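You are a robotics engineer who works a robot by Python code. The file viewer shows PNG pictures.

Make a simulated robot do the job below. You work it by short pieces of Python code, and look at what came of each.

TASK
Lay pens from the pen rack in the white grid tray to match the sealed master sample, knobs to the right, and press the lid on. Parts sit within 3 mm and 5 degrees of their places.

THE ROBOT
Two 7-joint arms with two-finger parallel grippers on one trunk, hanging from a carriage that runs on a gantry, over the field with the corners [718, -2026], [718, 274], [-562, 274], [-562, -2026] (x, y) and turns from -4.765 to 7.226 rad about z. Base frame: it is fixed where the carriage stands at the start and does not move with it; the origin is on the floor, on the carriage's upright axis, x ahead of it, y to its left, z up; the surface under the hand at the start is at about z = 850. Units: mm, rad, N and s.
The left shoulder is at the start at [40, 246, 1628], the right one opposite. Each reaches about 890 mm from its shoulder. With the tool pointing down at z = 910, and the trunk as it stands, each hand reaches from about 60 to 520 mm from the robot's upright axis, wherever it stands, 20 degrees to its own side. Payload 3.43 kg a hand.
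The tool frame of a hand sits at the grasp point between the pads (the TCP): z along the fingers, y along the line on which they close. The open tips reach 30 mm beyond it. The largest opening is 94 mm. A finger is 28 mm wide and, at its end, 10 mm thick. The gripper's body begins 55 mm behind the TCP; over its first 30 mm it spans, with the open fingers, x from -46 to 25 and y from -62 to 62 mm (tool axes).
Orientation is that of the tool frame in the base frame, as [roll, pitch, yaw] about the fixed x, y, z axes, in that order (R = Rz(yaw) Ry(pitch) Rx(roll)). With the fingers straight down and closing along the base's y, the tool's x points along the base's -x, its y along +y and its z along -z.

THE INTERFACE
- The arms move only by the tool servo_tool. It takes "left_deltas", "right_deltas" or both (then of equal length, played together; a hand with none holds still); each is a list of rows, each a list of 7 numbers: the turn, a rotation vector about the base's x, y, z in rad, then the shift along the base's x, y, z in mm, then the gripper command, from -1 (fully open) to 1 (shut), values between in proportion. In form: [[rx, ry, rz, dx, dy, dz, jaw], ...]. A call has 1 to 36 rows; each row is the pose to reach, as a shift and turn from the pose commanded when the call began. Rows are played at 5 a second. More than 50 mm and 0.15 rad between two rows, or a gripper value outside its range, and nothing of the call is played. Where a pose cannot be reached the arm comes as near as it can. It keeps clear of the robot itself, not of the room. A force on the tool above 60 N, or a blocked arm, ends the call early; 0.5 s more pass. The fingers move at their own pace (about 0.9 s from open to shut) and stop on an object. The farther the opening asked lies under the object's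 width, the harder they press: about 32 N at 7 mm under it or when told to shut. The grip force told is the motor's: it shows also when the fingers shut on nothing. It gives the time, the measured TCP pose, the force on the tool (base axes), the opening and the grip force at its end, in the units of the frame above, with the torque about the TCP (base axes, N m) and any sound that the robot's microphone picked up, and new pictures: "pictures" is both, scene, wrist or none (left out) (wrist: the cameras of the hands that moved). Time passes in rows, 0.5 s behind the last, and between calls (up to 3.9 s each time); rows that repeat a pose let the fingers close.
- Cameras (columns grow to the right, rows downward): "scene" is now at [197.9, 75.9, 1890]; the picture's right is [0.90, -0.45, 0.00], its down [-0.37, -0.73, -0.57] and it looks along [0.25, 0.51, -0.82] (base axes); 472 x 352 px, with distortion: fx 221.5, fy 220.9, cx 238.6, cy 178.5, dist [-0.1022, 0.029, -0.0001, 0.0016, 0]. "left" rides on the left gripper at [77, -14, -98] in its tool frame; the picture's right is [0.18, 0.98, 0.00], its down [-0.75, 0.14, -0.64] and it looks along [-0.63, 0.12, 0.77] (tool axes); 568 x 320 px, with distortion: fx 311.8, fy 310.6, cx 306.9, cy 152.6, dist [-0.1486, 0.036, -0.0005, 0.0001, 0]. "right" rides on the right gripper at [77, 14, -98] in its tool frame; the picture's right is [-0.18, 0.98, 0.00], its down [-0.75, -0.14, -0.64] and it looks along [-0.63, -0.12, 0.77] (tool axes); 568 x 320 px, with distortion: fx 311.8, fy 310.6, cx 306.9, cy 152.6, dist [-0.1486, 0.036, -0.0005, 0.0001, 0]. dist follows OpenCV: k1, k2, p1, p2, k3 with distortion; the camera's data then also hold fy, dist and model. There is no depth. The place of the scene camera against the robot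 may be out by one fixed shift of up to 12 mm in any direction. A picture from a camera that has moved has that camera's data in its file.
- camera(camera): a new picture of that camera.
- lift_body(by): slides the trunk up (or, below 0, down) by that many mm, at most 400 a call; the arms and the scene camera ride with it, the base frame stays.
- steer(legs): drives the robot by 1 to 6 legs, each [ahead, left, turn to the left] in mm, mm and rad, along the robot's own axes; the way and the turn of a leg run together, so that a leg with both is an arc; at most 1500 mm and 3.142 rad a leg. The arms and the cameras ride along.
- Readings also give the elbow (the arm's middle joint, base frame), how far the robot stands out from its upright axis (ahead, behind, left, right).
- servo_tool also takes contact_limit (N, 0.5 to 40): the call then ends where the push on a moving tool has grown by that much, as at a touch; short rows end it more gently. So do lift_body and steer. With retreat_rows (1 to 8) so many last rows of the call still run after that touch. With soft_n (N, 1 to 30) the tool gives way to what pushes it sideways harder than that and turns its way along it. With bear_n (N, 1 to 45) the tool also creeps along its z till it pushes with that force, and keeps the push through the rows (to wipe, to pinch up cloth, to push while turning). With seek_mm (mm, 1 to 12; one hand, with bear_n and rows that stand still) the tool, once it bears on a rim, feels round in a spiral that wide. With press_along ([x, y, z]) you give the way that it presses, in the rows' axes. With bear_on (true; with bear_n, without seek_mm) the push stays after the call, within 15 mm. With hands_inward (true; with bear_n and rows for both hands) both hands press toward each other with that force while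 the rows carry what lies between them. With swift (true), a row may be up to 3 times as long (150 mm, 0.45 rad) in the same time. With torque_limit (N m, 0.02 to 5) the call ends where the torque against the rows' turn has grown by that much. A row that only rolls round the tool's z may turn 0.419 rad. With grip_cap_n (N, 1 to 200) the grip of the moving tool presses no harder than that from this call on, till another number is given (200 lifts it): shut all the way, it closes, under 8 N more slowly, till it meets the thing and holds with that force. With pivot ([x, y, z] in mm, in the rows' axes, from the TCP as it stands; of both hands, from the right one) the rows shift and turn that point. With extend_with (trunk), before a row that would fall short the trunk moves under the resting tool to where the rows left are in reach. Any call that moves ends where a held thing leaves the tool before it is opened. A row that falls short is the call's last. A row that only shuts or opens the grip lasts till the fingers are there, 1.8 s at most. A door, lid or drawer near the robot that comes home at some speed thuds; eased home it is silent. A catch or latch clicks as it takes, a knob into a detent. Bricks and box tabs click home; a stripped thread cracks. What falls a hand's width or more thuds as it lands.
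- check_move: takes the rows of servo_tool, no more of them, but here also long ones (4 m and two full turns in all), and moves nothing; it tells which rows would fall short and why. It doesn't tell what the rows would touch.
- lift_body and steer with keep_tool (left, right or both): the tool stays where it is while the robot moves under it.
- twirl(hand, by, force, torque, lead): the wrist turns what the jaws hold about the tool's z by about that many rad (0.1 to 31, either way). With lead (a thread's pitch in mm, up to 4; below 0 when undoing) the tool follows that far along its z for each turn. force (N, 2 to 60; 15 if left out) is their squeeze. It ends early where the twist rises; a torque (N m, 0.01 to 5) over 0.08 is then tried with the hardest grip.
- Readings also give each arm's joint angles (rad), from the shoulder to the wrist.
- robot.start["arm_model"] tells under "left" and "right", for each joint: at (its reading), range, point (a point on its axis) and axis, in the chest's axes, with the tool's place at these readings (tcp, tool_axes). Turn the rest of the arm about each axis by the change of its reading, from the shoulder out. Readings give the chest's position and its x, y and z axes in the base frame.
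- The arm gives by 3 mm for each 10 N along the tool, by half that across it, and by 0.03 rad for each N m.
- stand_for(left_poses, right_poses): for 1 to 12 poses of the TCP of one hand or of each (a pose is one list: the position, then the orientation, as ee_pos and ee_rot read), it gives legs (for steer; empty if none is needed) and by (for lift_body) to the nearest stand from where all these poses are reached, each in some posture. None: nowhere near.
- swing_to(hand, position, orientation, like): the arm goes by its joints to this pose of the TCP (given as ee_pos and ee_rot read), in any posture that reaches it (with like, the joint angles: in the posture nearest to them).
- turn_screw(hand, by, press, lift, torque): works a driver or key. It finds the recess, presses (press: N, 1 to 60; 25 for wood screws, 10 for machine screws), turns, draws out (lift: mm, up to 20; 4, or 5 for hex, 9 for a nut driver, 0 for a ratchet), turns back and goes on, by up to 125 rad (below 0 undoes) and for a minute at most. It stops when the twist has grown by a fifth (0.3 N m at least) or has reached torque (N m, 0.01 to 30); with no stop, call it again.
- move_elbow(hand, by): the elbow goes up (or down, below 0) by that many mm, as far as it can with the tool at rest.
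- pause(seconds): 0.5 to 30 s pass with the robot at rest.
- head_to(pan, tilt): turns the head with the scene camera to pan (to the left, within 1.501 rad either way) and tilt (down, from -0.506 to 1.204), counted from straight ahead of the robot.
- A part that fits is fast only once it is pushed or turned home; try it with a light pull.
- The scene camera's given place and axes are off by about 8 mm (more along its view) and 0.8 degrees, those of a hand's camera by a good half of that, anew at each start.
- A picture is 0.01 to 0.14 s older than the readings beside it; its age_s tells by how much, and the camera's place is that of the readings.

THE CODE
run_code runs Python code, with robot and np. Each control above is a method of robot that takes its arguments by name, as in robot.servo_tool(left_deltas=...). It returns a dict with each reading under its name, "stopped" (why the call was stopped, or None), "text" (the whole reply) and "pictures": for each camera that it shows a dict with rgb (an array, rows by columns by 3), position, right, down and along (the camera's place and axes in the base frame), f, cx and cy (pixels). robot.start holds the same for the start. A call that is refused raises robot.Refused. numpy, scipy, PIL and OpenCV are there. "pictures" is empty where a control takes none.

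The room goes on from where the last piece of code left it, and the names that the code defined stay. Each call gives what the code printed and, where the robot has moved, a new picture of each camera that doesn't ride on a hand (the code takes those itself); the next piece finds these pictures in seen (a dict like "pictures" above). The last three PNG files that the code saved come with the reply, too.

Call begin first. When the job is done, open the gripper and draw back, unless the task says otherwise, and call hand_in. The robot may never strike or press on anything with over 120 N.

Request:
begin()

```text
The code runs in /workdir/runs/start0.
clock: 0.0
left_ee_pos: [263.2, 290.1, 1161.6]
left_ee_rot: [3.142, 0.001, -3.14]
left_ft_force: [0.4, -0.4, -0.4]
left_ft_torque: [0.0, 0.0, -0.04]
left_width: 93.9
left_grasp_force: 0.0
left_joint angles: [-0.49, -0.045, 0.126, 2.253, 0.106, -1.761, -0.237]
left_elbow: [-91.7, 233.2, 1315.6]
right_ee_pos: [387.4, 61.9, 1099.4]
right_ee_rot: [3.141, 0.001, 3.141]
right_ft_force: [-0.2, 0.5, -0.2]
right_ft_torque: [0.01, -0.01, 0.0]
right_width: 94.0
right_grasp_force: 0.1
right_joint angles: [0.159, -0.14, -0.7, 1.408, -0.065, -1.62, 0.775]
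right_elbow: [114.8, -177.8, 1304.0]
trunk travel left (down, up): [-781.0, 0.0]
robot x, y, heading: [-0.1, 2.1, 0.001]
stands out: [442.0, 158.0, 352.0, 311.0]
chest position: [0.8, -0.7, 1628.3]
chest axes: [[1.0, 0.0, 0.0], [0.0, 1.0, 0.0], [0.0, 0.0, 1.0]]
head pan, tilt: [1.108, 0.962]
at 0 s; pictures: scene
```

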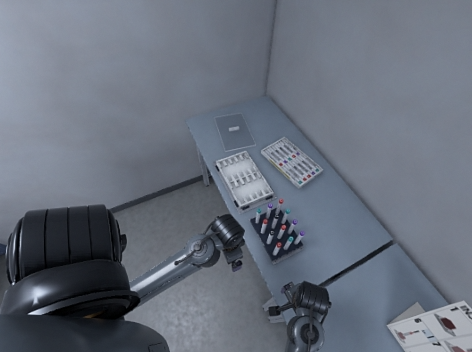

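```python
from PIL import Image
import json
print(robot.start.keys())
for k,v in robot.start.items():
    if k not in('pictures','text'): print(k, v)
p=robot.start['pictures']['scene']
print({k:v for k,v in p.items() if k!='rgb'})
def save(p,name,s=2,crop=None):
    a=p['rgb'] if isinstance(p,dict) else p
    im=Image.fromarray(np.asarray(a).astype('uint8'))
    if crop: im=im.crop(crop)
    im=im.resize((int(im.width*s),int(im.height*s)),Image.LANCZOS)
    im.save(name)
save(p,'s.png',6,(180,90,350,290))
l=robot.camera(camera='left'); r=robot.camera(camera='right')
print(l.keys())
save(l['pictures']['left'],'l.png'); save(r['pictures']['right'],'r.png')
```

```text
dict_keys(['stopped', 'text', 'clock', 'left_ee_pos', 'left_ee_rot', 'left_ft_force', 'left_ft_torque', 'left_width', 'left_grasp_force', 'left_joint angles', 'left_elbow', 'right_ee_pos', 'right_ee_rot', 'right_ft_force', 'right_ft_torque', 'right_width', 'right_grasp_force', 'right_joint angles', 'right_elbow', 'trunk travel left (down, up)', 'robot x, y, heading', 'stands out', 'chest position', 'chest axes', 'head pan, tilt', 'pictures', 'arm_model'])
stopped None
clock 0.0
left_ee_pos [263.2, 290.1, 1161.6]
left_ee_rot [3.142, 0.001, -3.14]
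left_ft_force [0.4, -0.4, -0.4]
left_ft_torque [0.0, 0.0, -0.04]
left_width 93.9
left_grasp_force 0.0
left_joint angles [-0.49, -0.045, 0.126, 2.253, 0.106, -1.761, -0.237]
left_elbow [-91.7, 233.2, 1315.6]
right_ee_pos [387.4, 61.9, 1099.4]
right_ee_rot [3.141, 0.001, 3.141]
right_ft_force [-0.2, 0.5, -0.2]
right_ft_torque [0.01, -0.01, 0.0]
right_width 94.0
right_grasp_force 0.1
right_joint angles [0.159, -0.14, -0.7, 1.408, -0.065, -1.62, 0.775]
right_elbow [114.8, -177.8, 1304.0]
trunk travel left (down, up) [-781.0, 0.0]
robot x, y, heading [-0.1, 2.1, 0.001]
stands out [442.0, 158.0, 352.0, 311.0]
chest position [0.8, -0.7, 1628.3]
chest axes [[1.0, 0.0, 0.0], [0.0, 1.0, 0.0], [0.0, 0.0, 1.0]]
head pan, tilt [1.108, 0.962]
arm_model {'left': {'at': [-0.49061, -0.04468, 0.12619, 2.25287, 0.10681, -1.76174, -0.23719], 'range': [[-1.15192, 2.96706], [-0.40143, 2.56563], [-2.56563, 2.56563], [0.03491, 2.51327], [-1.46608, 1.46608], [-2.00713, 2.00713], [-3.00197, 3.00197]], 'point': [[40.0, 173.2, 0.0], [40.0, 246.2, 0.0], [-7.8, 241.6, -89.5], [-92.2, 235.0, -313.3], [189.2, 272.0, -290.6], [263.8, 290.0, -275.7], [263.8, 290.0, -330.7]], 'axis': [[0.0, -1.0, 0.0], [0.882, 0.0, -0.4712], [0.4708, 0.0447, 0.8811], [0.1319, -0.991, -0.0202], [-0.1845, -0.0446, 0.9818], [0.235, -0.972, 0.0], [0.0, 0.0, 1.0]], 'slides': [False, False, False, False, False, False, False], 'tcp': [263.8, 290.0, -465.7], 'tool_axes': [[-1.0, -0.0001, 0.0], [-0.0001, 1.0, 0.0], [0.0, 0.0, -1.0]]}, 'right': {'at': [0.15865, -0.13928, -0.69953, 1.40831, -0.06458, -1.61897, 0.77545], 'range': [[-1.15192, 2.96706], [-0.40143, 2.56563], [-2.56563, 2.56563], [0.03491, 2.51327], [-1.46608, 1.46608], [-2.00713, 2.00713], [-3.00197, 3.00197]], 'point': [[40.0, -173.2, 0.0], [40.0, -246.2, 0.0], [55.9,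 -232.1, -99.4], [116.2, -179.2, -324.8], [331.5, 6.3, -342.4], [387.3, 60.9, -338.6], [387.3, 60.9, -393.6]], 'axis': [[0.0, -1.0, 0.0], [-0.9874, 0.0, -0.158], [0.1565, 0.1387, -0.9779], [0.6525, -0.7578, -0.0031], [0.0344, 0.0337, -0.9988], [0.7, -0.7141, 0.0], [0.0, 0.0001, -1.0]], 'slides': [False, False, False, False, False, False, False], 'tcp': [387.3, 60.9, -528.6], 'tool_axes': [[-1.0, -0.0001, 0.0], [-0.0001, 1.0, 0.0001], [0.0, 0.0001, -1.0]]}}
{'position': array([ 197.9,   75.9, 1890. ]), 'right': array([ 0.895, -0.446,  0.   ]), 'down': array([-0.366 , -0.7345, -0.5715]), 'along': array([ 0.2549,  0.5115, -0.8206]), 'f': 221.5, 'cx': 238.6, 'cy': 178.5, 'fy': 220.9, 'dist': array([-1.022e-01,  2.900e-02, -1.000e-04,  1.600e-03,  0.000e+00]), 'model': 'radial', 'age_s': 0.091}
dict_keys(['stopped', 'text', 'taken', 'pictures'])
at 0 s; pictures: s.png, l.png, r.png
```

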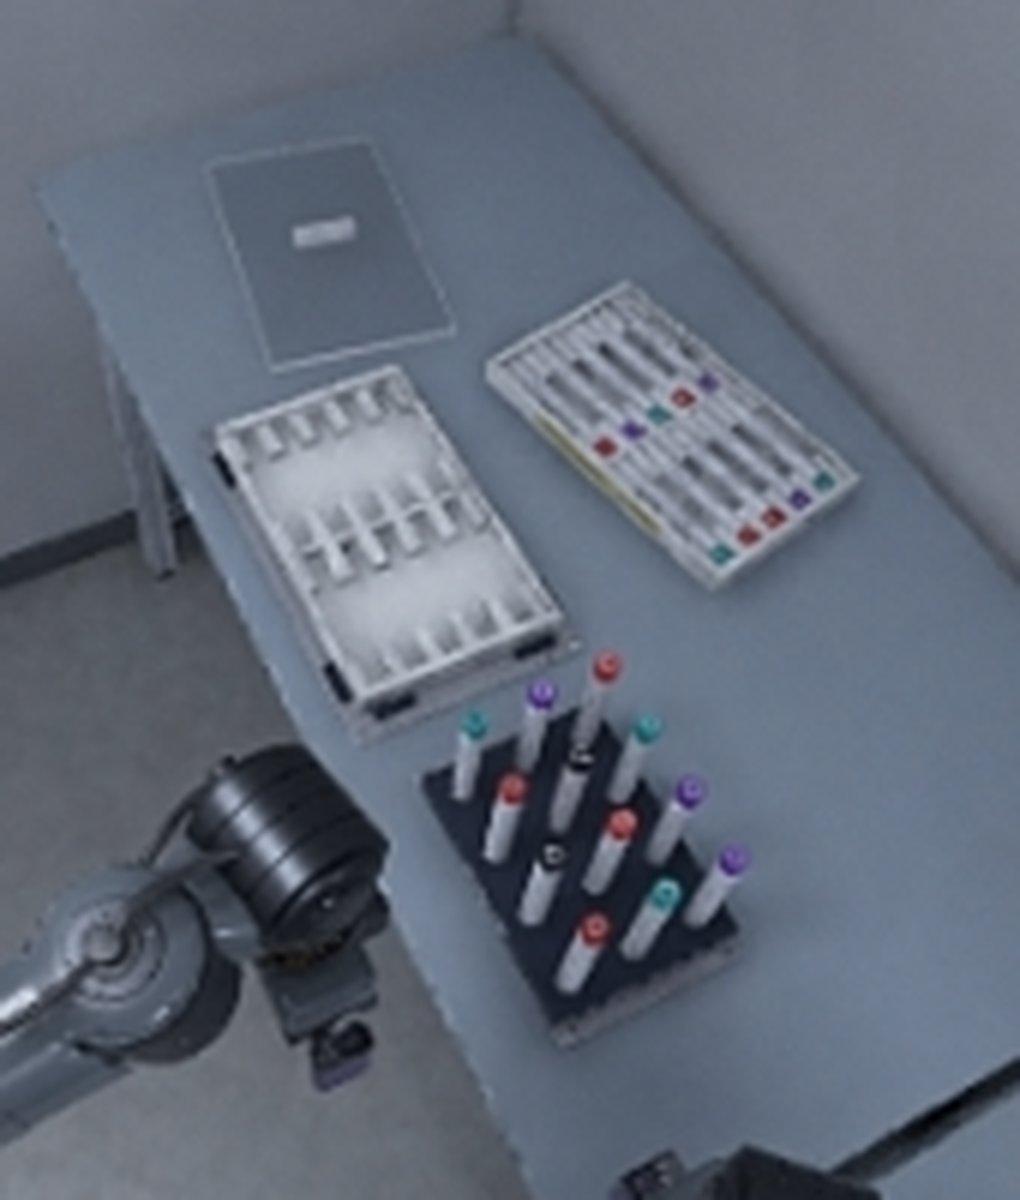

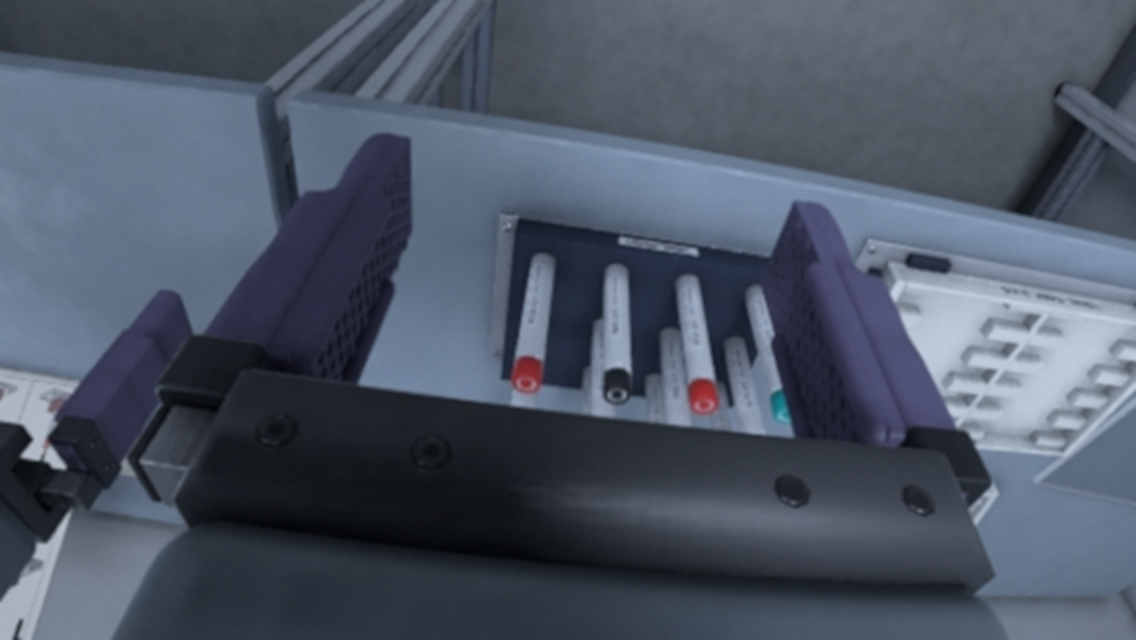

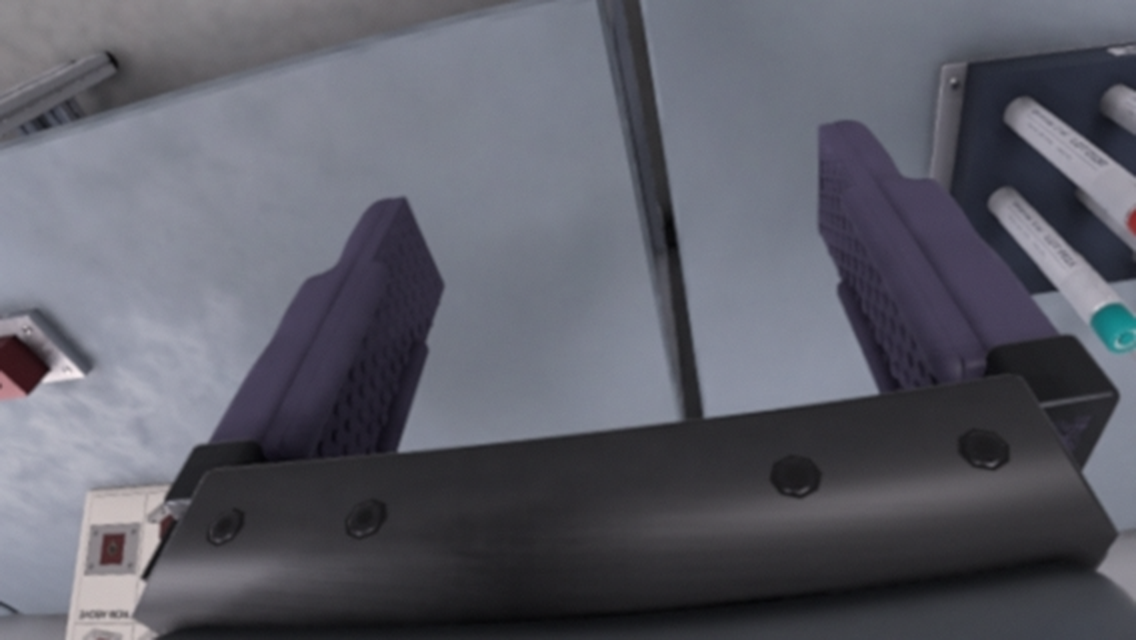

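```python
import cv2
from scipy.spatial.transform import Rotation as Rot
def K(p): return np.array([[p['f'],0,p['cx']],[0,p.get('fy',p['f']),p['cy']],[0,0,1]],float)
def Rc(p): return np.array([p['right'],p['down'],p['along']],float)
def ray(p,uv):
    x=cv2.undistortPointsIter(np.array(uv,float).reshape(-1,1,2),K(p),np.array(p['dist'],float),None,None,(cv2.TERM_CRITERIA_COUNT|cv2.TERM_CRITERIA_EPS,50,1e-9)).reshape(-1,2)
    d=np.c_[x,np.ones(len(x))]@Rc(p)
    return d/np.linalg.norm(d,axis=1)[:,None]
def onz(p,uv,z):
    d=ray(p,uv); o=np.array(p['position'],float)
    return o+d*((z-o[2])/d[:,2])[:,None]
def proj(p,P):
    P=(np.array(P,float).reshape(-1,3)-p['position'])@Rc(p).T
    return cv2.projectPoints(P,np.zeros(3),np.zeros(3),K(p),np.array(p['dist'],float))[0].reshape(-1,2)
np.set_printoptions(precision=1,suppress=True,linewidth=150)
def c6(pts): return np.array(pts)/6+[180,90]-0.5
print('lid',onz(p,c6([[208,165],[372,140],[455,328],[275,368]]),855))
print('tray',onz(p,c6([[215,425],[398,366],[562,615],[360,698]]),880))
print('master',onz(p,c6([[487,365],[628,283],[858,478],[718,580]]),875))
print('rack',onz(p,c6([[420,778],[590,705],[740,930],[560,1025]]),880))
print('table',onz(p,c6([[35,185],[510,35],[530,1190],[1020,590]]),850))
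print('knobs',onz(p,c6([[473,722],[541,692],[607,665],[511,788],[581,757],[647,727],[552,855],[622,823],[690,790],[595,927],[665,893],[734,858]]),970))
```

```text
lid [[ 602.4 1279.7  855. ]
 [ 797.9 1233.3  855. ]
 [ 735.1  913.8  855. ]
 [ 539.4  947.3  855. ]]
tray [[447.1 884.2 880. ]
 [644.3 872.7 880. ]
 [637.5 544.2 880. ]
 [439.4 550.3 880. ]]
master [[728.8 837.4 875. ]
 [925.4 873.6 875. ]
 [980.6 549.9 875. ]
 [787.7 514.3 875. ]]
rack [[450.3 461.7 880. ]
 [611.8 456.4 880. ]
 [611.7 235.4 880. ]
 [448.9 236.9 880. ]]
table [[ 406.8 1346.8  850. ]
 [1063.  1353.1  850. ]
 [ 375.6  149.1  850. ]
 [1056.   385.   850. ]]
knobs [[486.3 450.5 970. ]
 [546.7 449.5 970. ]
 [606.  446.7 970. ]
 [484.8 389.6 970. ]
 [545.1 387.7 970. ]
 [604.1 386.3 970. ]
 [484.8 330.3 970. ]
 [543.9 328.3 970. ]
 [604.  327.3 970. ]
 [484.2 270.3 970. ]
 [542.4 268.6 970. ]
 [602.3 267.7 970. ]]
at 0 s; pictures: none, as the robot has not moved
```

```python
r=robot.head_to(pan=0.0,tilt=0.9); save(r['pictures']['scene'],'a.png',2.5)
r=robot.head_to(pan=-0.9,tilt=0.8); save(r['pictures']['scene'],'b.png',2)
print(r['text'])
r=robot.head_to(pan=0.8,tilt=0.9)
print({k:v for k,v in r['pictures']['scene'].items() if k!='rgb'})
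```

```text
clock: 3.3
left_ee_pos: [263.2, 290.1, 1161.7]
left_ee_rot: [3.142, 0.001, -3.14]
left_ft_force: [0.1, 0.1, 0.3]
left_ft_torque: [0.01, -0.01, -0.01]
left_width: 93.9
left_grasp_force: 0.0
left_joint angles: [-0.49, -0.045, 0.126, 2.253, 0.106, -1.761, -0.237]
left_elbow: [-91.7, 233.2, 1315.6]
right_ee_pos: [387.4, 61.9, 1099.5]
right_ee_rot: [3.141, 0.001, 3.141]
right_ft_force: [-0.3, 1.0, 0.9]
right_ft_torque: [-0.03, 0.0, -0.02]
right_width: 94.0
right_grasp_force: 0.1
right_joint angles: [0.159, -0.14, -0.7, 1.408, -0.065, -1.62, 0.775]
right_elbow: [114.8, -177.8, 1304.0]
trunk travel left (down, up): [-781.0, 0.0]
robot x, y, heading: [-0.1, 2.1, 0.001]
stands out: [442.0, 158.0, 352.0, 311.0]
chest position: [0.8, -0.7, 1628.3]
chest axes: [[1.0, 0.0, 0.0], [0.0, 1.0, 0.0], [0.0, 0.0, 1.0]]
head pan, tilt: [-0.901, 0.798]
{'position': array([ 222.5,   63.9, 1895.3]), 'right': array([ 0.7, -0.7,  0. ]), 'down': array([-0.5, -0.6, -0.6]), 'along': array([ 0.4,  0.4, -0.8]), 'f': 221.5, 'cx': 238.6, 'cy': 178.5, 'fy': 220.9, 'dist': array([-0.1,  0. , -0. ,  0. ,  0. ]), 'model': 'radial', 'age_s': 0.086}
at 5 s; pictures: scene, a.png, b.png
```

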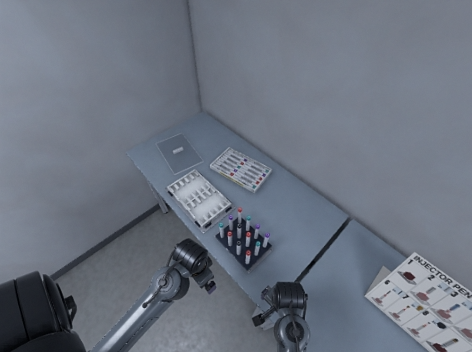

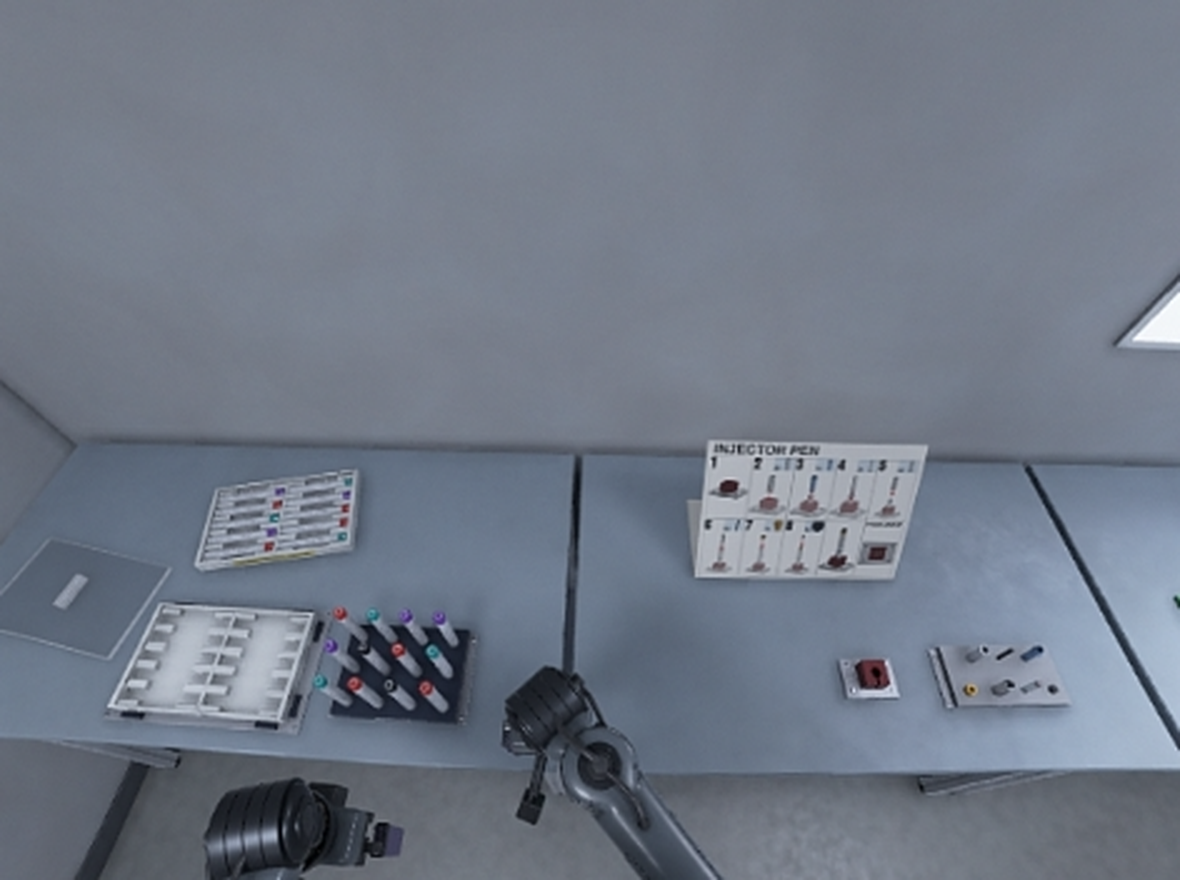

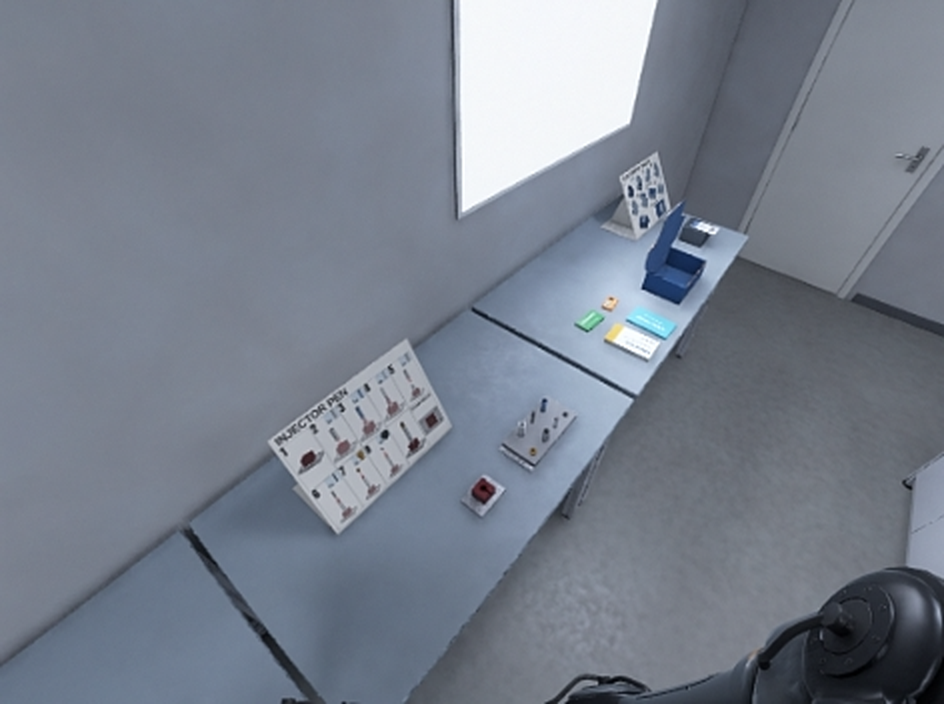

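```python
np.set_printoptions(precision=2,suppress=True,linewidth=150)
S={'last':r,'jaw':{'left':-1.0,'right':-1.0}}
def upd(r):
    if 'left_ee_pos' in r: S['last']=r
    return r
def pose(h,r=None):
    r=r or S['last']
    return np.array(r[h+'_ee_pos'],float), Rot.from_euler('xyz',r[h+'_ee_rot']).as_matrix()
def jaw_of(w): return float(np.clip(1-2*w/94.0,-1,1))
def mkrows(P0,R0,wps,jaw,step=35,astep=0.11):
    rows=[];Pa,Ra=P0,R0
    for Pb,Rb in wps:
        Pb=np.array(Pb,float); Rb=Ra if Rb is None else Rb
        rv=Rot.from_matrix(Rb@Ra.T).as_rotvec()
        n=int(max(1,np.ceil(np.linalg.norm(Pb-Pa)/step),np.ceil(np.linalg.norm(rv)/astep)))
        for i in range(1,n+1):
            t=i/n; P=Pa+(Pb-Pa)*t; R=Rot.from_rotvec(rv*t).as_matrix()@Ra
            rows.append((P,R))
        Pa,Ra=Pb,Rb
    return rows
def torows(P0,R0,ps,jaw):
    return [[*map(float,Rot.from_matrix(R@R0.T).as_rotvec()),*map(float,P-P0),float(jaw)] for P,R in ps]
def brief(r,h):
    P,R=pose(h,r)
    print(h,'P',P,'rot',np.array(r[h+'_ee_rot']),'F',r[h+'_ft_force'],'w',r[h+'_width'],'g',r[h+'_grasp_force'],'stop',r['stopped'],'t',r['clock'])
    ex=[l for l in r['text'].split('\n') if not any(l.startswith(k) for k in('clock','left_','right_','trunk travel','robot x','stands out','chest','head pan'))]
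    if ex: print('   ',ex)
def move(h,wps,jaw=None,step=35,astep=0.11,hold=1,quiet=False,**kw):
    if jaw is None: jaw=S['jaw'][h]
    S['jaw'][h]=jaw
    P0,R0=pose(h)
    ps=mkrows(P0,R0,wps,jaw,step,astep); ps+= [ps[-1]]*hold
    while ps:
        P0,R0=pose(h)
        ch,ps=ps[:36],ps[36:]
        r=upd(robot.servo_tool(**{h+'_deltas':torows(P0,R0,ch,jaw)},**kw))
        if r['stopped']: break
    if not quiet or r['stopped']: brief(r,h)
    return r
def check(h,wps):
    P0,R0=pose(h)
    ps=[];Ra=R0
    for P,R in wps:
        R=Ra if R is None else R; ps.append((np.array(P,float),R)); Ra=R
    return robot.check_move(**{h+'_deltas':torows(P0,R0,ps,S['jaw'][h])})['text']
def TR(z,y):
    z=np.array(z,float);z/=np.linalg.norm(z);y=np.array(y,float);y-=z*(y@z);y/=np.linalg.norm(y)
    return np.c_[np.cross(y,z),y,z]
def eul(R): return [float(a) for a in Rot.from_matrix(R).as_euler('xyz')]
RD=TR([0,0,-1],[0,1,0])
print(check('right',[([300,-100,1200],RD),([260,-300,1220],RD)]))
r=move('right',[([330,-80,1180],RD),([260,-300,1220],RD)])
print(r['text'])
```

```text
right hand would fall short: row 2 (row 2: the arm would meet the robot's body; short by 148.0 mm and 0.0 rad; another posture of the arm reaches the last pose; with extend_with the robot looks for a place from which the rows are in reach)
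right P [ 306.7 -160.7 1194.5] rot [3.14 0.   3.14] F [0.3, 0.1, 0.0] w 94.0 g 0.1 stop None t 7.4
    ["right hand out of reach, approached as far as the arm can: row 8 (row 8: the arm would meet the robot's body; short by 14.0 mm and 0.0 rad)", "right joints allow a turn about the tool's z of: [2.967, 0.0]"]
clock: 7.4
left_ee_pos: [263.3, 290.3, 1161.7]
left_ee_rot: [3.142, 0.001, -3.14]
left_ft_force: [-0.1, -0.1, 1.3]
left_ft_torque: [-0.04, -0.01, 0.0]
left_width: 93.9
left_grasp_force: 0.1
left_joint angles: [-0.49, -0.045, 0.127, 2.253, 0.106, -1.761, -0.237]
left_elbow: [-91.7, 233.2, 1315.6]
right_ee_pos: [306.7, -160.7, 1194.5]
right_ee_rot: [3.139, 0.003, 3.141]
right_ft_force: [0.3, 0.1, 0.0]
right_ft_torque: [0.03, 0.02, -0.02]
right_width: 94.0
right_grasp_force: 0.1
right_joint angles: [-0.305, 0.052, -0.258, 2.211, -0.08, -1.902, 0.337]
right_elbow: [-32.4, -256.9, 1295.0]
right hand out of reach, approached as far as the arm can: row 8 (row 8: the arm would meet the robot's body; short by 14.0 mm and 0.0 rad)
right joints allow a turn about the tool's z of: [2.967, 0.0]
trunk travel left (down, up): [-781.0, 0.0]
robot x, y, heading: [-0.1, 2.1, 0.001]
stands out: [355.0, 158.0, 352.0, 319.0]
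chest position: [0.8, -0.6, 1628.3]
chest axes: [[1.0, 0.0, 0.0], [0.0, 1.0, 0.0001], [0.0, -0.0001, 1.0]]
head pan, tilt: [0.798, 0.902]
at 7 s; pictures: scene
```

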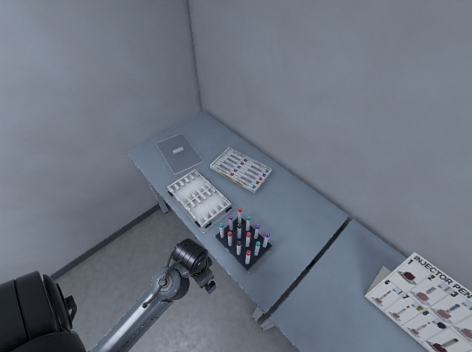

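```python
print(check('right',[([300,-220,1170],RD),([280,-310,1165],RD)]))
r=move('right',[([300,-220,1170],RD),([280,-310,1165],RD)])
r=upd(robot.steer(legs=[[150,265,0]]))
print(r['text'])
r=upd(robot.head_to(pan=0.9,tilt=1.1))
save(r['pictures']['scene'],'a.png',2.5)
```

```text
right hand would fall short: row 1, 2 (row 1: the arm would meet the robot's body; short by 43.0 mm and 0.0 rad; another posture of the arm reaches the last pose; with extend_with the robot looks for a place from which the rows are in reach)
right P [ 303.  -178.7 1186.7] rot [3.14 0.   3.14] F [0.0, 0.2, -0.1] w 94.0 g 0.1 stop None t 8.6
    ["right hand out of reach, approached as far as the arm can: row 1 (row 1: the arm would meet the robot's body; short by 10.0 mm and 0.0 rad)", "right joints allow a turn about the tool's z of: [2.967, 0.0]"]
clock: 10.8
left_ee_pos: [413.3, 555.3, 1162.3]
left_ee_rot: [3.142, 0.001, 3.141]
left_ft_force: [0.4, 0.6, 0.1]
left_ft_torque: [0.0, 0.01, 0.0]
left_width: 93.9
left_grasp_force: 0.1
left_joint angles: [-0.49, -0.045, 0.126, 2.253, 0.106, -1.763, -0.237]
left_elbow: [57.7, 501.1, 1313.4]
right_ee_pos: [452.4, 84.8, 1186.0]
right_ee_rot: [3.141, 0.001, 3.139]
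right_ft_force: [0.0, 0.2, 0.0]
right_ft_torque: [0.0, 0.02, -0.02]
right_width: 94.0
right_grasp_force: 0.1
right_joint angles: [-0.347, -0.087, -0.077, 2.208, -0.356, -1.885, 0.384]
right_elbow: [102.9, 47.3, 1299.8]
trunk travel left (down, up): [-781.0, 0.0]
robot x, y, heading: [150.6, 262.2, 0.002]
stands out: [353.0, 158.0, 352.0, 308.0]
chest position: [149.5, 266.2, 1628.5]
chest axes: [[1.0, -0.0016, 0.0001], [0.0016, 1.0, 0.0001], [-0.0001, -0.0001, 1.0]]
head pan, tilt: [0.798, 0.902]
at 12 s; pictures: scene, a.png
```

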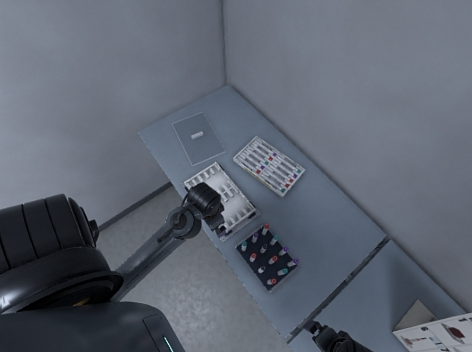

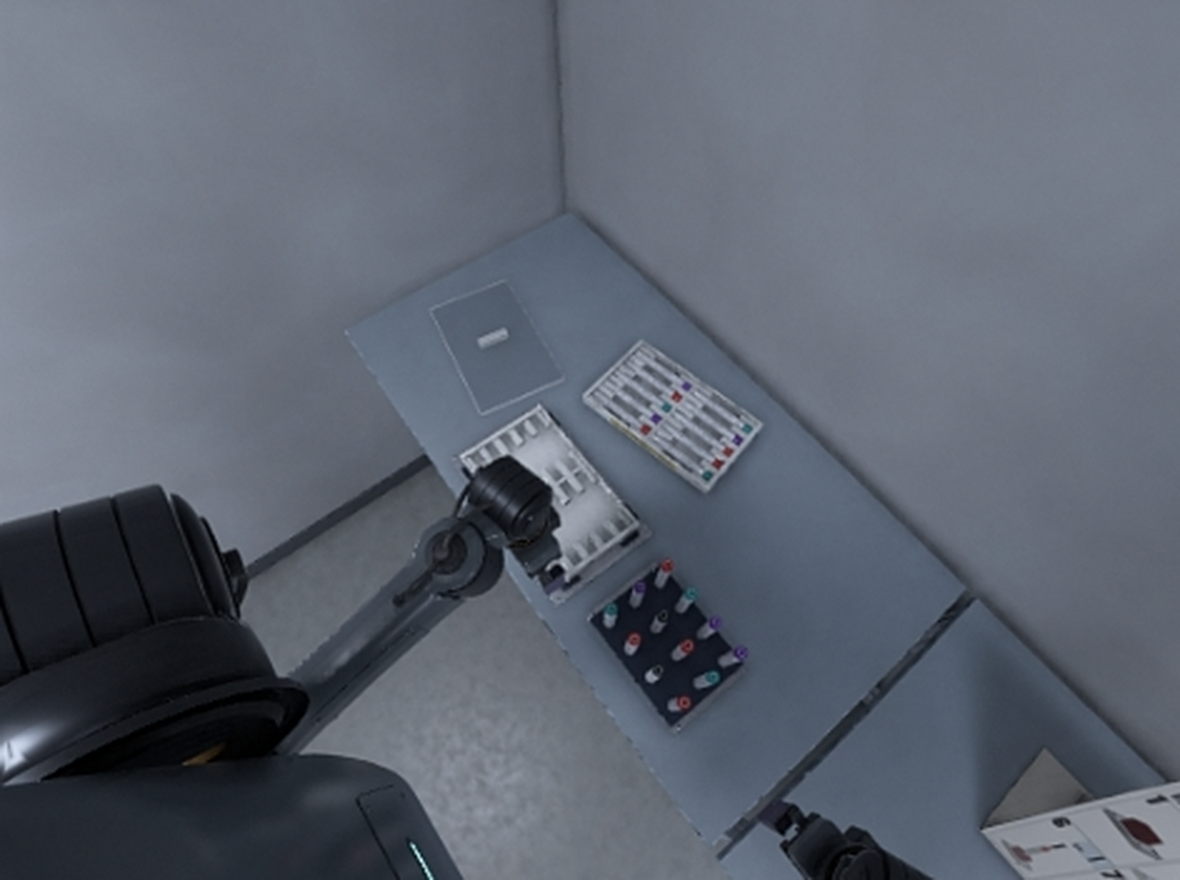

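```python
CAMP=np.array([77,-14,-98.]); CAMR=np.array([[0.18,0.98,0],[-0.75,0.14,-0.64],[-0.63,0.12,0.77]])
PICS=[]
def snap(h='left',name=None,s=2):
    r=robot.camera(camera=h); p=r['pictures'][h]; p['tool']=pose(h); p['hand']=h; PICS.append(p)
    if name: save(p,name,s)
    print('pic',len(PICS)-1,'cam',np.array(p['position']),'along',np.array(p['along']))
    return p
p0=snap('left','l0.png')
P,R=pose('left'); print(R.T@(p0['position']-P), Rc(p0)@R)
def Ry(a): return Rot.from_euler('y',a,degrees=True).as_matrix()
def Rx(a): return Rot.from_euler('x',a,degrees=True).as_matrix()
def Rz(a): return Rot.from_euler('z',a,degrees=True).as_matrix()
def camat(C,R): return (np.array(C,float)-R@CAMP,R)
R1=Ry(20)@RD
print(R1[:,2])
w=camat([480,700,1200],R1); print(w[0])
print(check('left',[w]))
```

```text
pic 0 cam [ 336.3  541.3 1260.5] along [ 0.63  0.12 -0.77]
[ 76.99 -14.49 -98.37] [[ 0.18  0.98 -0.  ]
 [-0.75  0.14 -0.64]
 [-0.63  0.12  0.77]]
[-0.34  0.   -0.94]
[ 518.84  714.   1081.57]
left hand would fall short: row 1 (row 1: the arm would meet the robot's body; short by 199.0 mm and 0.332 rad; another posture of the arm reaches the last pose; with extend_with the robot looks for a place from which the rows are in reach)
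at 12 s; pictures: scene, l0.png
```

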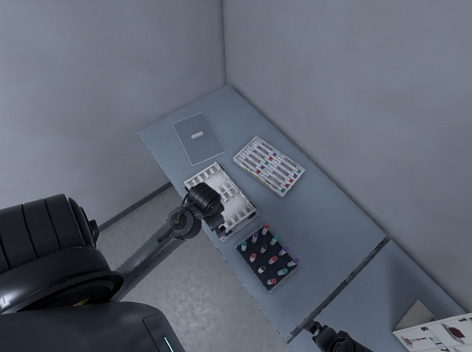

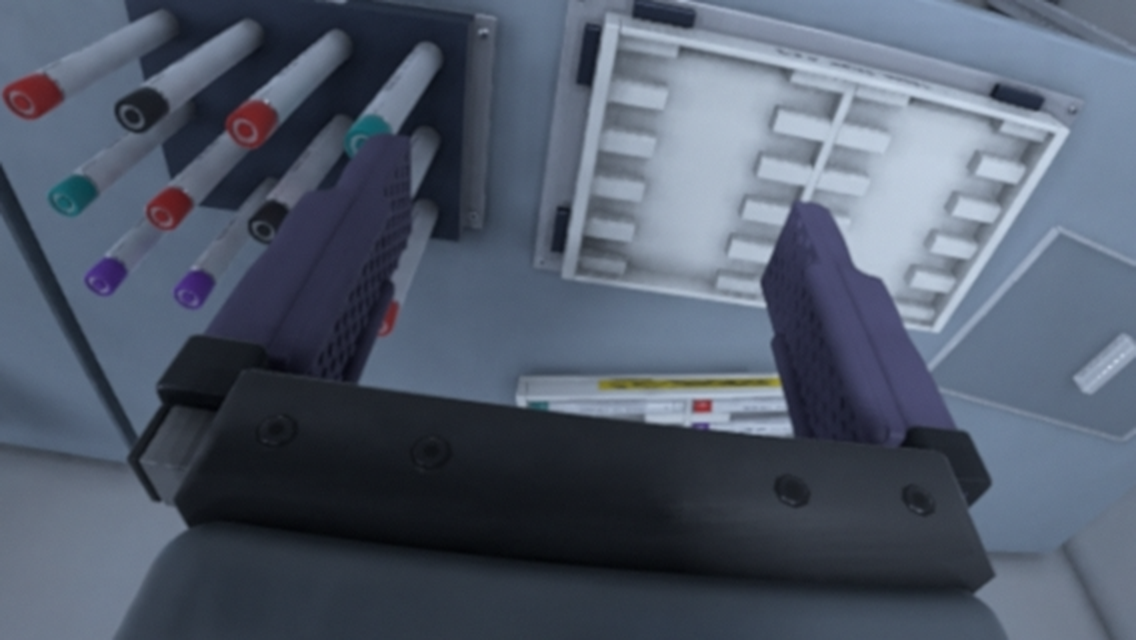

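```python
from scipy.optimize import least_squares
AM=robot.start['arm_model']
def chest(r=None):
    r=r or S['last']; return np.array(r['chest position'],float), np.array(r['chest axes'],float).T
def rod(a,t):
    Kx=np.array([[0,-a[2],a[1]],[a[2],0,-a[0]],[-a[1],a[0],0]]); return np.eye(3)+np.sin(t)*Kx+(1-np.cos(t))*Kx@Kx
AMx={h:dict(at=np.array(AM[h]['at']),ax=np.array([np.array(a)/np.linalg.norm(a) for a in AM[h]['axis']]),pt=np.array(AM[h]['point']),rg=np.array(AM[h]['range']),tcp=np.array(AM[h]['tcp']),R=np.array(AM[h]['tool_axes']).T) for h in AM}
def fk(h,q,ch=None,full=False):
    m=AMx[h]; R=np.eye(3);t=np.zeros(3);pts=[];axs=[]
    for i in range(7):
        pts.append(R@m['pt'][i]+t); axs.append(R@m['ax'][i])
        Ri=rod(m['ax'][i],q[i]-m['at'][i]); ti=m['pt'][i]-Ri@m['pt'][i]
        t=R@ti+t; R=R@Ri
    P=R@m['tcp']+t; Rt=R@m['R']
    c,Rch=ch if ch is not None else chest()
    if full: return c+Rch@P,Rch@Rt,c+np.array(pts)@Rch.T,np.array(axs)@Rch.T
    return c+Rch@P,Rch@Rt
def q_now(h): return np.array(S['last'][h+'_joint angles'])
print(fk('left',q_now('left')),pose('left'))
print(fk('right',q_now('right')),pose('right'))
def ik(h,P,R,q0,ch=None,iters=80):
    m=AMx[h]; q=np.array(q0,float); lo,hi=m['rg'].T
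    for it in range(iters):
        p,Rr,pts,axs=fk(h,q,ch,True)
        e=np.r_[(P-p)/300,Rot.from_matrix(R@Rr.T).as_rotvec()]
        if np.linalg.norm(e)<1e-4: return q,True
        J=np.r_[np.cross(axs,p-pts).T/300,axs.T]
        dq=J.T@np.linalg.solve(J@J.T+1e-3*np.eye(6),e)
        act=((q<=lo+1e-6)&(dq<0))|((q>=hi-1e-6)&(dq>0))
        if act.any():
            J[:,act]=0; dq=J.T@np.linalg.solve(J@J.T+1e-3*np.eye(6),e)
        n=np.abs(dq).max()
        if n>0.4: dq*=0.4/n
        q=np.clip(q+dq,lo,hi)
    return q,False
def margin(h,q):
    lo,hi=AMx[h]['rg'].T; return np.minimum(q-lo,hi-q)
rng=np.random.default_rng(0)
def sols(h,P,R,ch=None,n=25):
    lo,hi=AMx[h]['rg'].T; out=[]
    for i in range(n):
        q,ok=ik(h,np.array(P,float),R,lo+(hi-lo)*rng.uniform(.15,.85,7),ch,50)
        if ok: out.append(q)
    out.sort(key=lambda q:-margin(h,q).min())
    return out
for q in sols('left',*w)[:12]: print(q,margin('left',q).min().round(2),fk('left',q,full=True)[2][3])
```

```text
(array([ 414.05,  555.91, 1162.97]), array([[-1.,  0., -0.],
       [ 0.,  1., -0.],
       [ 0., -0., -1.]])) (array([ 413.4,  555.7, 1162.2]), array([[-1.,  0.,  0.],
       [ 0.,  1., -0.],
       [-0., -0., -1.]]))
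(array([ 451.97,   85.88, 1186.64]), array([[-1.,  0., -0.],
       [ 0.,  1., -0.],
       [ 0., -0., -1.]])) (array([ 451.6,   85.3, 1187. ]), array([[-1.,  0.,  0.],
       [ 0.,  1.,  0.],
       [-0.,  0., -1.]]))
[ 1.25  0.87 -2.1   1.24 -1.09  0.17  1.99] 0.38 [ 412.25  753.73 1537.24]
[ 1.32  0.84 -2.24  1.27 -1.01  0.23  2.04] 0.32 [ 421.67  748.85 1548.61]
[ 0.09  0.18  0.33  1.4   0.05 -1.87 -0.42] 0.14 [ 248.47  582.6  1300.67]
[ 0.09  0.23  0.21  1.38  0.39 -1.88 -0.65] 0.13 [ 248.81  595.56 1303.77]
[ 1.41  0.79 -2.44  1.3  -0.88  0.31  2.13] 0.12 [ 436.38  738.72 1564.96]
[ 0.09  0.24  0.17  1.37  0.49 -1.89 -0.73] 0.12 [ 250.38  599.87 1305.19]
[ 0.09  0.25  0.16  1.37  0.51 -1.89 -0.74] 0.12 [ 250.74  600.62 1305.46]
[ 1.39  0.    2.37  1.31  0.82  0.35 -2.95] 0.05 [ 519.08  533.95 1544.41]
[ 0.97 -0.16  1.58  1.12  1.42 -0.21 -2.52] 0.05 [ 469.2   490.02 1435.27]
[ 0.95 -0.16  1.55  1.12  1.43 -0.23 -2.51] 0.04 [ 466.97  490.08 1432.08]
[ 0.75  0.88 -1.18  1.11 -1.46 -0.27  1.72] 0.01 [ 361.98  755.56 1463.4 ]
[ 0.93 -0.16  1.5   1.1   1.46 -0.27 -2.49] 0.01 [ 462.7   490.44 1426.15]
at 12 s; pictures: none, as the robot has not moved
```

```python
w=([490,715,1040],RD)
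print(check('left',[([450,630,1100],RD),w]))
r=move('left',[([450,630,1100],RD),w]); print(q_now('left'))
p1=snap('left','l1.png')
```

```text
every row is in reach
left P [ 489.6  714.8 1041. ] rot [3.14 0.   3.14] F [0.0, 0.6, -0.2] w 93.9 g 0.1 stop None t 14.0
    ["left joints allow a turn about the tool's z of: [4.538, -6.109]"]
[-0.07 -0.05  0.59  1.58  0.04 -1.5  -0.64]
pic 1 cam [ 412.   702.  1137.7] along [ 0.63  0.12 -0.77]
at 14 s; pictures: scene, l1.png
```

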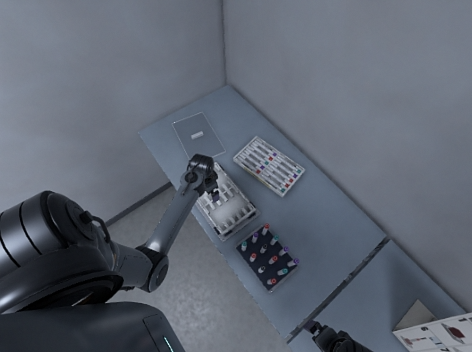

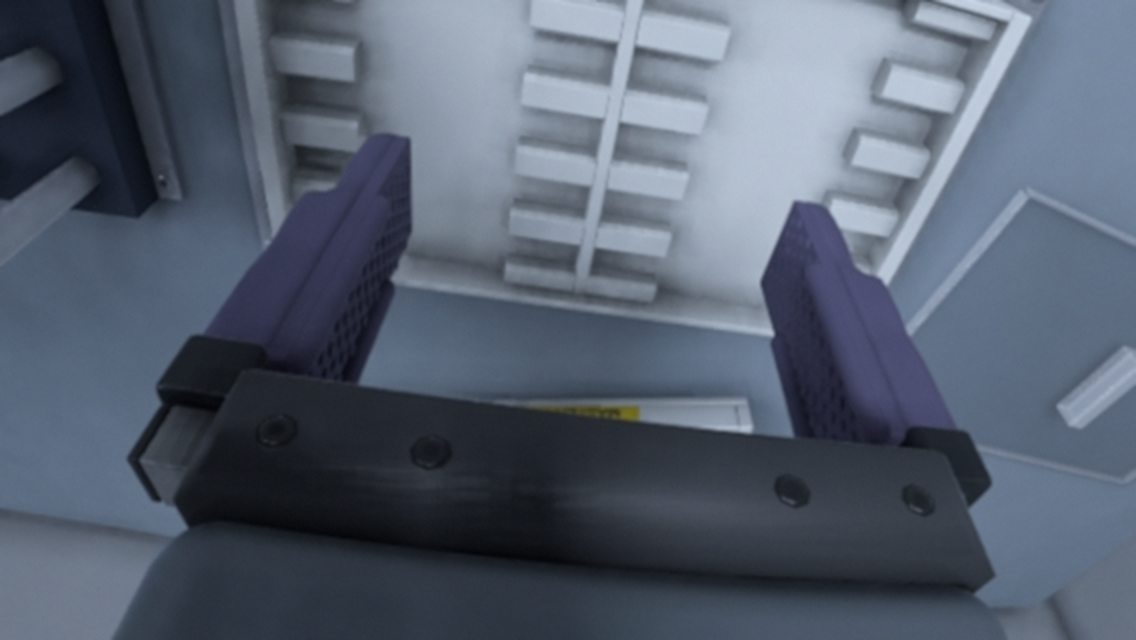

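```python
r=move('left',[([430,735,1075],RD)]); p2=snap('left','l2.png')
R=Rz(60)@RD
print(check('left',[([480,660,1060],R)]))
r=move('left',[([480,660,1060],R)]); print(q_now('left')); p3=snap('left','l3.png')
R=Rz(90)@RD
print(check('left',[([530,600,1040],R)]))
r=move('left',[([530,600,1040],R)]); print(q_now('left')); p4=snap('left','l4.png')
```

```text
left P [ 431.6  735.  1074.2] rot [3.14 0.   3.14] F [0.2, 0.3, -0.1] w 93.9 g 0.0 stop None t 15.1
    ["left joints allow a turn about the tool's z of: [3.316, -4.887]"]
pic 2 cam [ 353.5  721.7 1172.1] along [ 0.63  0.12 -0.77]
every row is in reach
left P [ 480.5  660.7 1059.2] rot [ 3.14 -0.01 -2.1 ] F [-0.3, -0.7, 0.6] w 93.9 g 0.1 stop None t 17.8
    ["left joints allow a turn about the tool's z of: [4.887, -3.665]"]
[-0.15 -0.07  0.35  1.71  0.55 -1.56  0.14]
pic 3 cam [ 454.7  586.5 1157.9] along [ 0.21  0.6  -0.77]
every row is in reach
left P [ 528.4  600.  1039.9] rot [ 3.14  0.   -1.57] F [0.2, 0.2, 0.4] w 93.9 g 0.1 stop None t 19.2
    ["left joints allow a turn about the tool's z of: [6.283, -1.047]"]
[-0.03 -0.08  0.17  1.54  0.85 -1.47  0.56]
pic 4 cam [ 544.   522.4 1138.8] along [-0.12  0.63 -0.77]
at 19 s; pictures: scene, l2.png, l3.png, l4.png
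```

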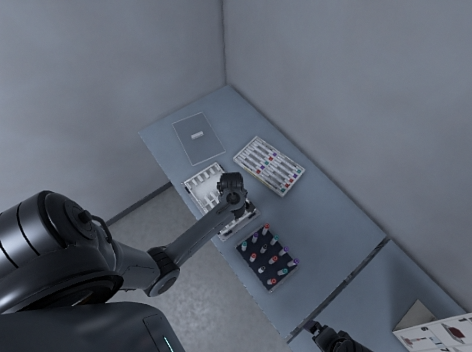

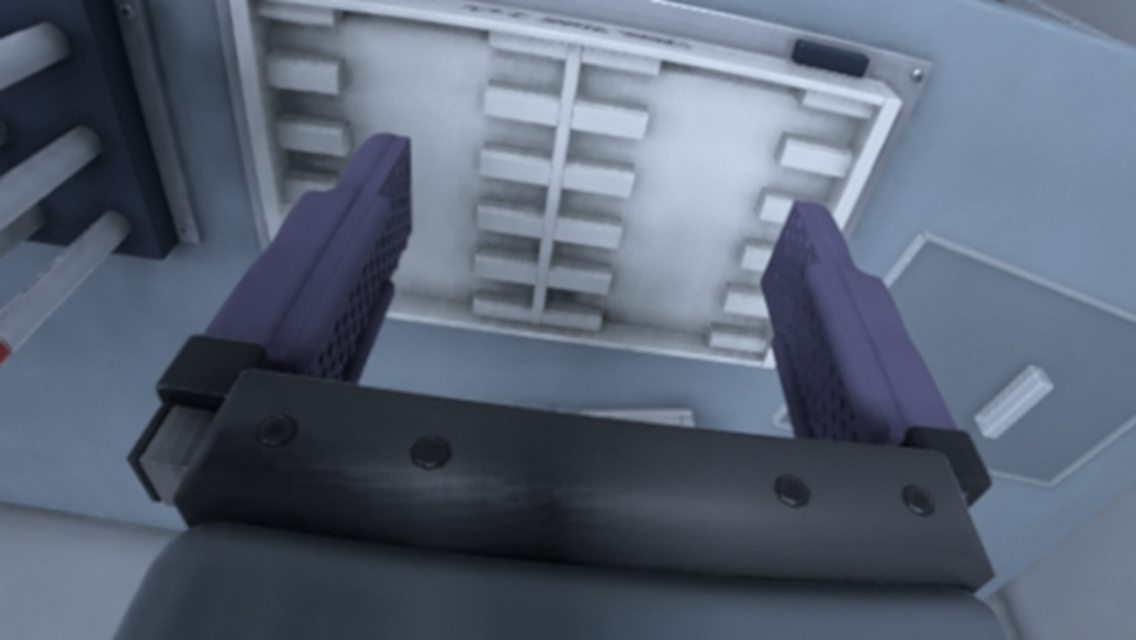

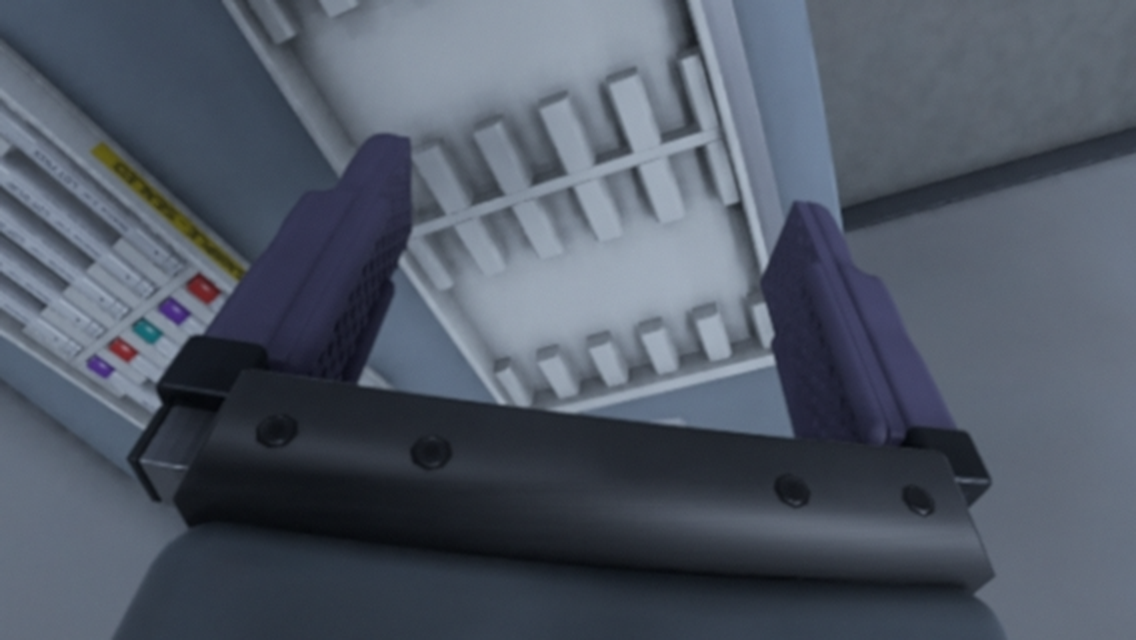

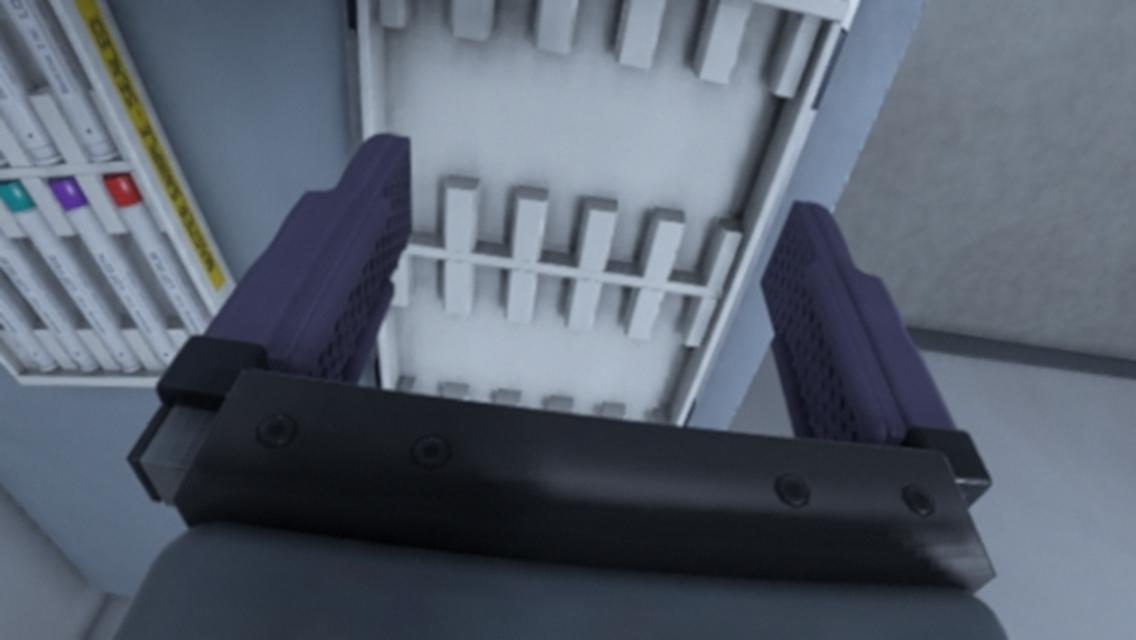

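```python
r=move('left',[([500,690,1070],RD)])
r=upd(robot.steer(legs=[[120,0,0]])); print(r['robot x, y, heading'],r['stopped'])
w=([745,700,1070],Rz(0)@RD)
print(check('left',[w]))
r=move('left',[w]); print(q_now('left')); p5=snap('left','l5.png')
```

```text
left P [ 499.4  691.  1071.4] rot [-3.13  0.    3.14] F [0.1, -0.5, 0.9] w 93.9 g 0.0 stop None t 22.8
    ["left joints allow a turn about the tool's z of: [3.665, -4.712]"]
[264.9, 268.7, -0.001] None
every row is in reach
left P [ 745.9  699.  1069.2] rot [ 3.14 -0.   -3.14] F [0.8, 0.0, -0.1] w 93.9 g 0.1 stop None t 25.6
    ["left joints allow a turn about the tool's z of: [4.363, -5.934]"]
[ 0.24  0.1   0.38  1.26  0.04 -1.52 -0.43]
pic 5 cam [ 667.3  683.1 1168.4] along [ 0.63  0.12 -0.77]
at 26 s; pictures: scene, l5.png
```

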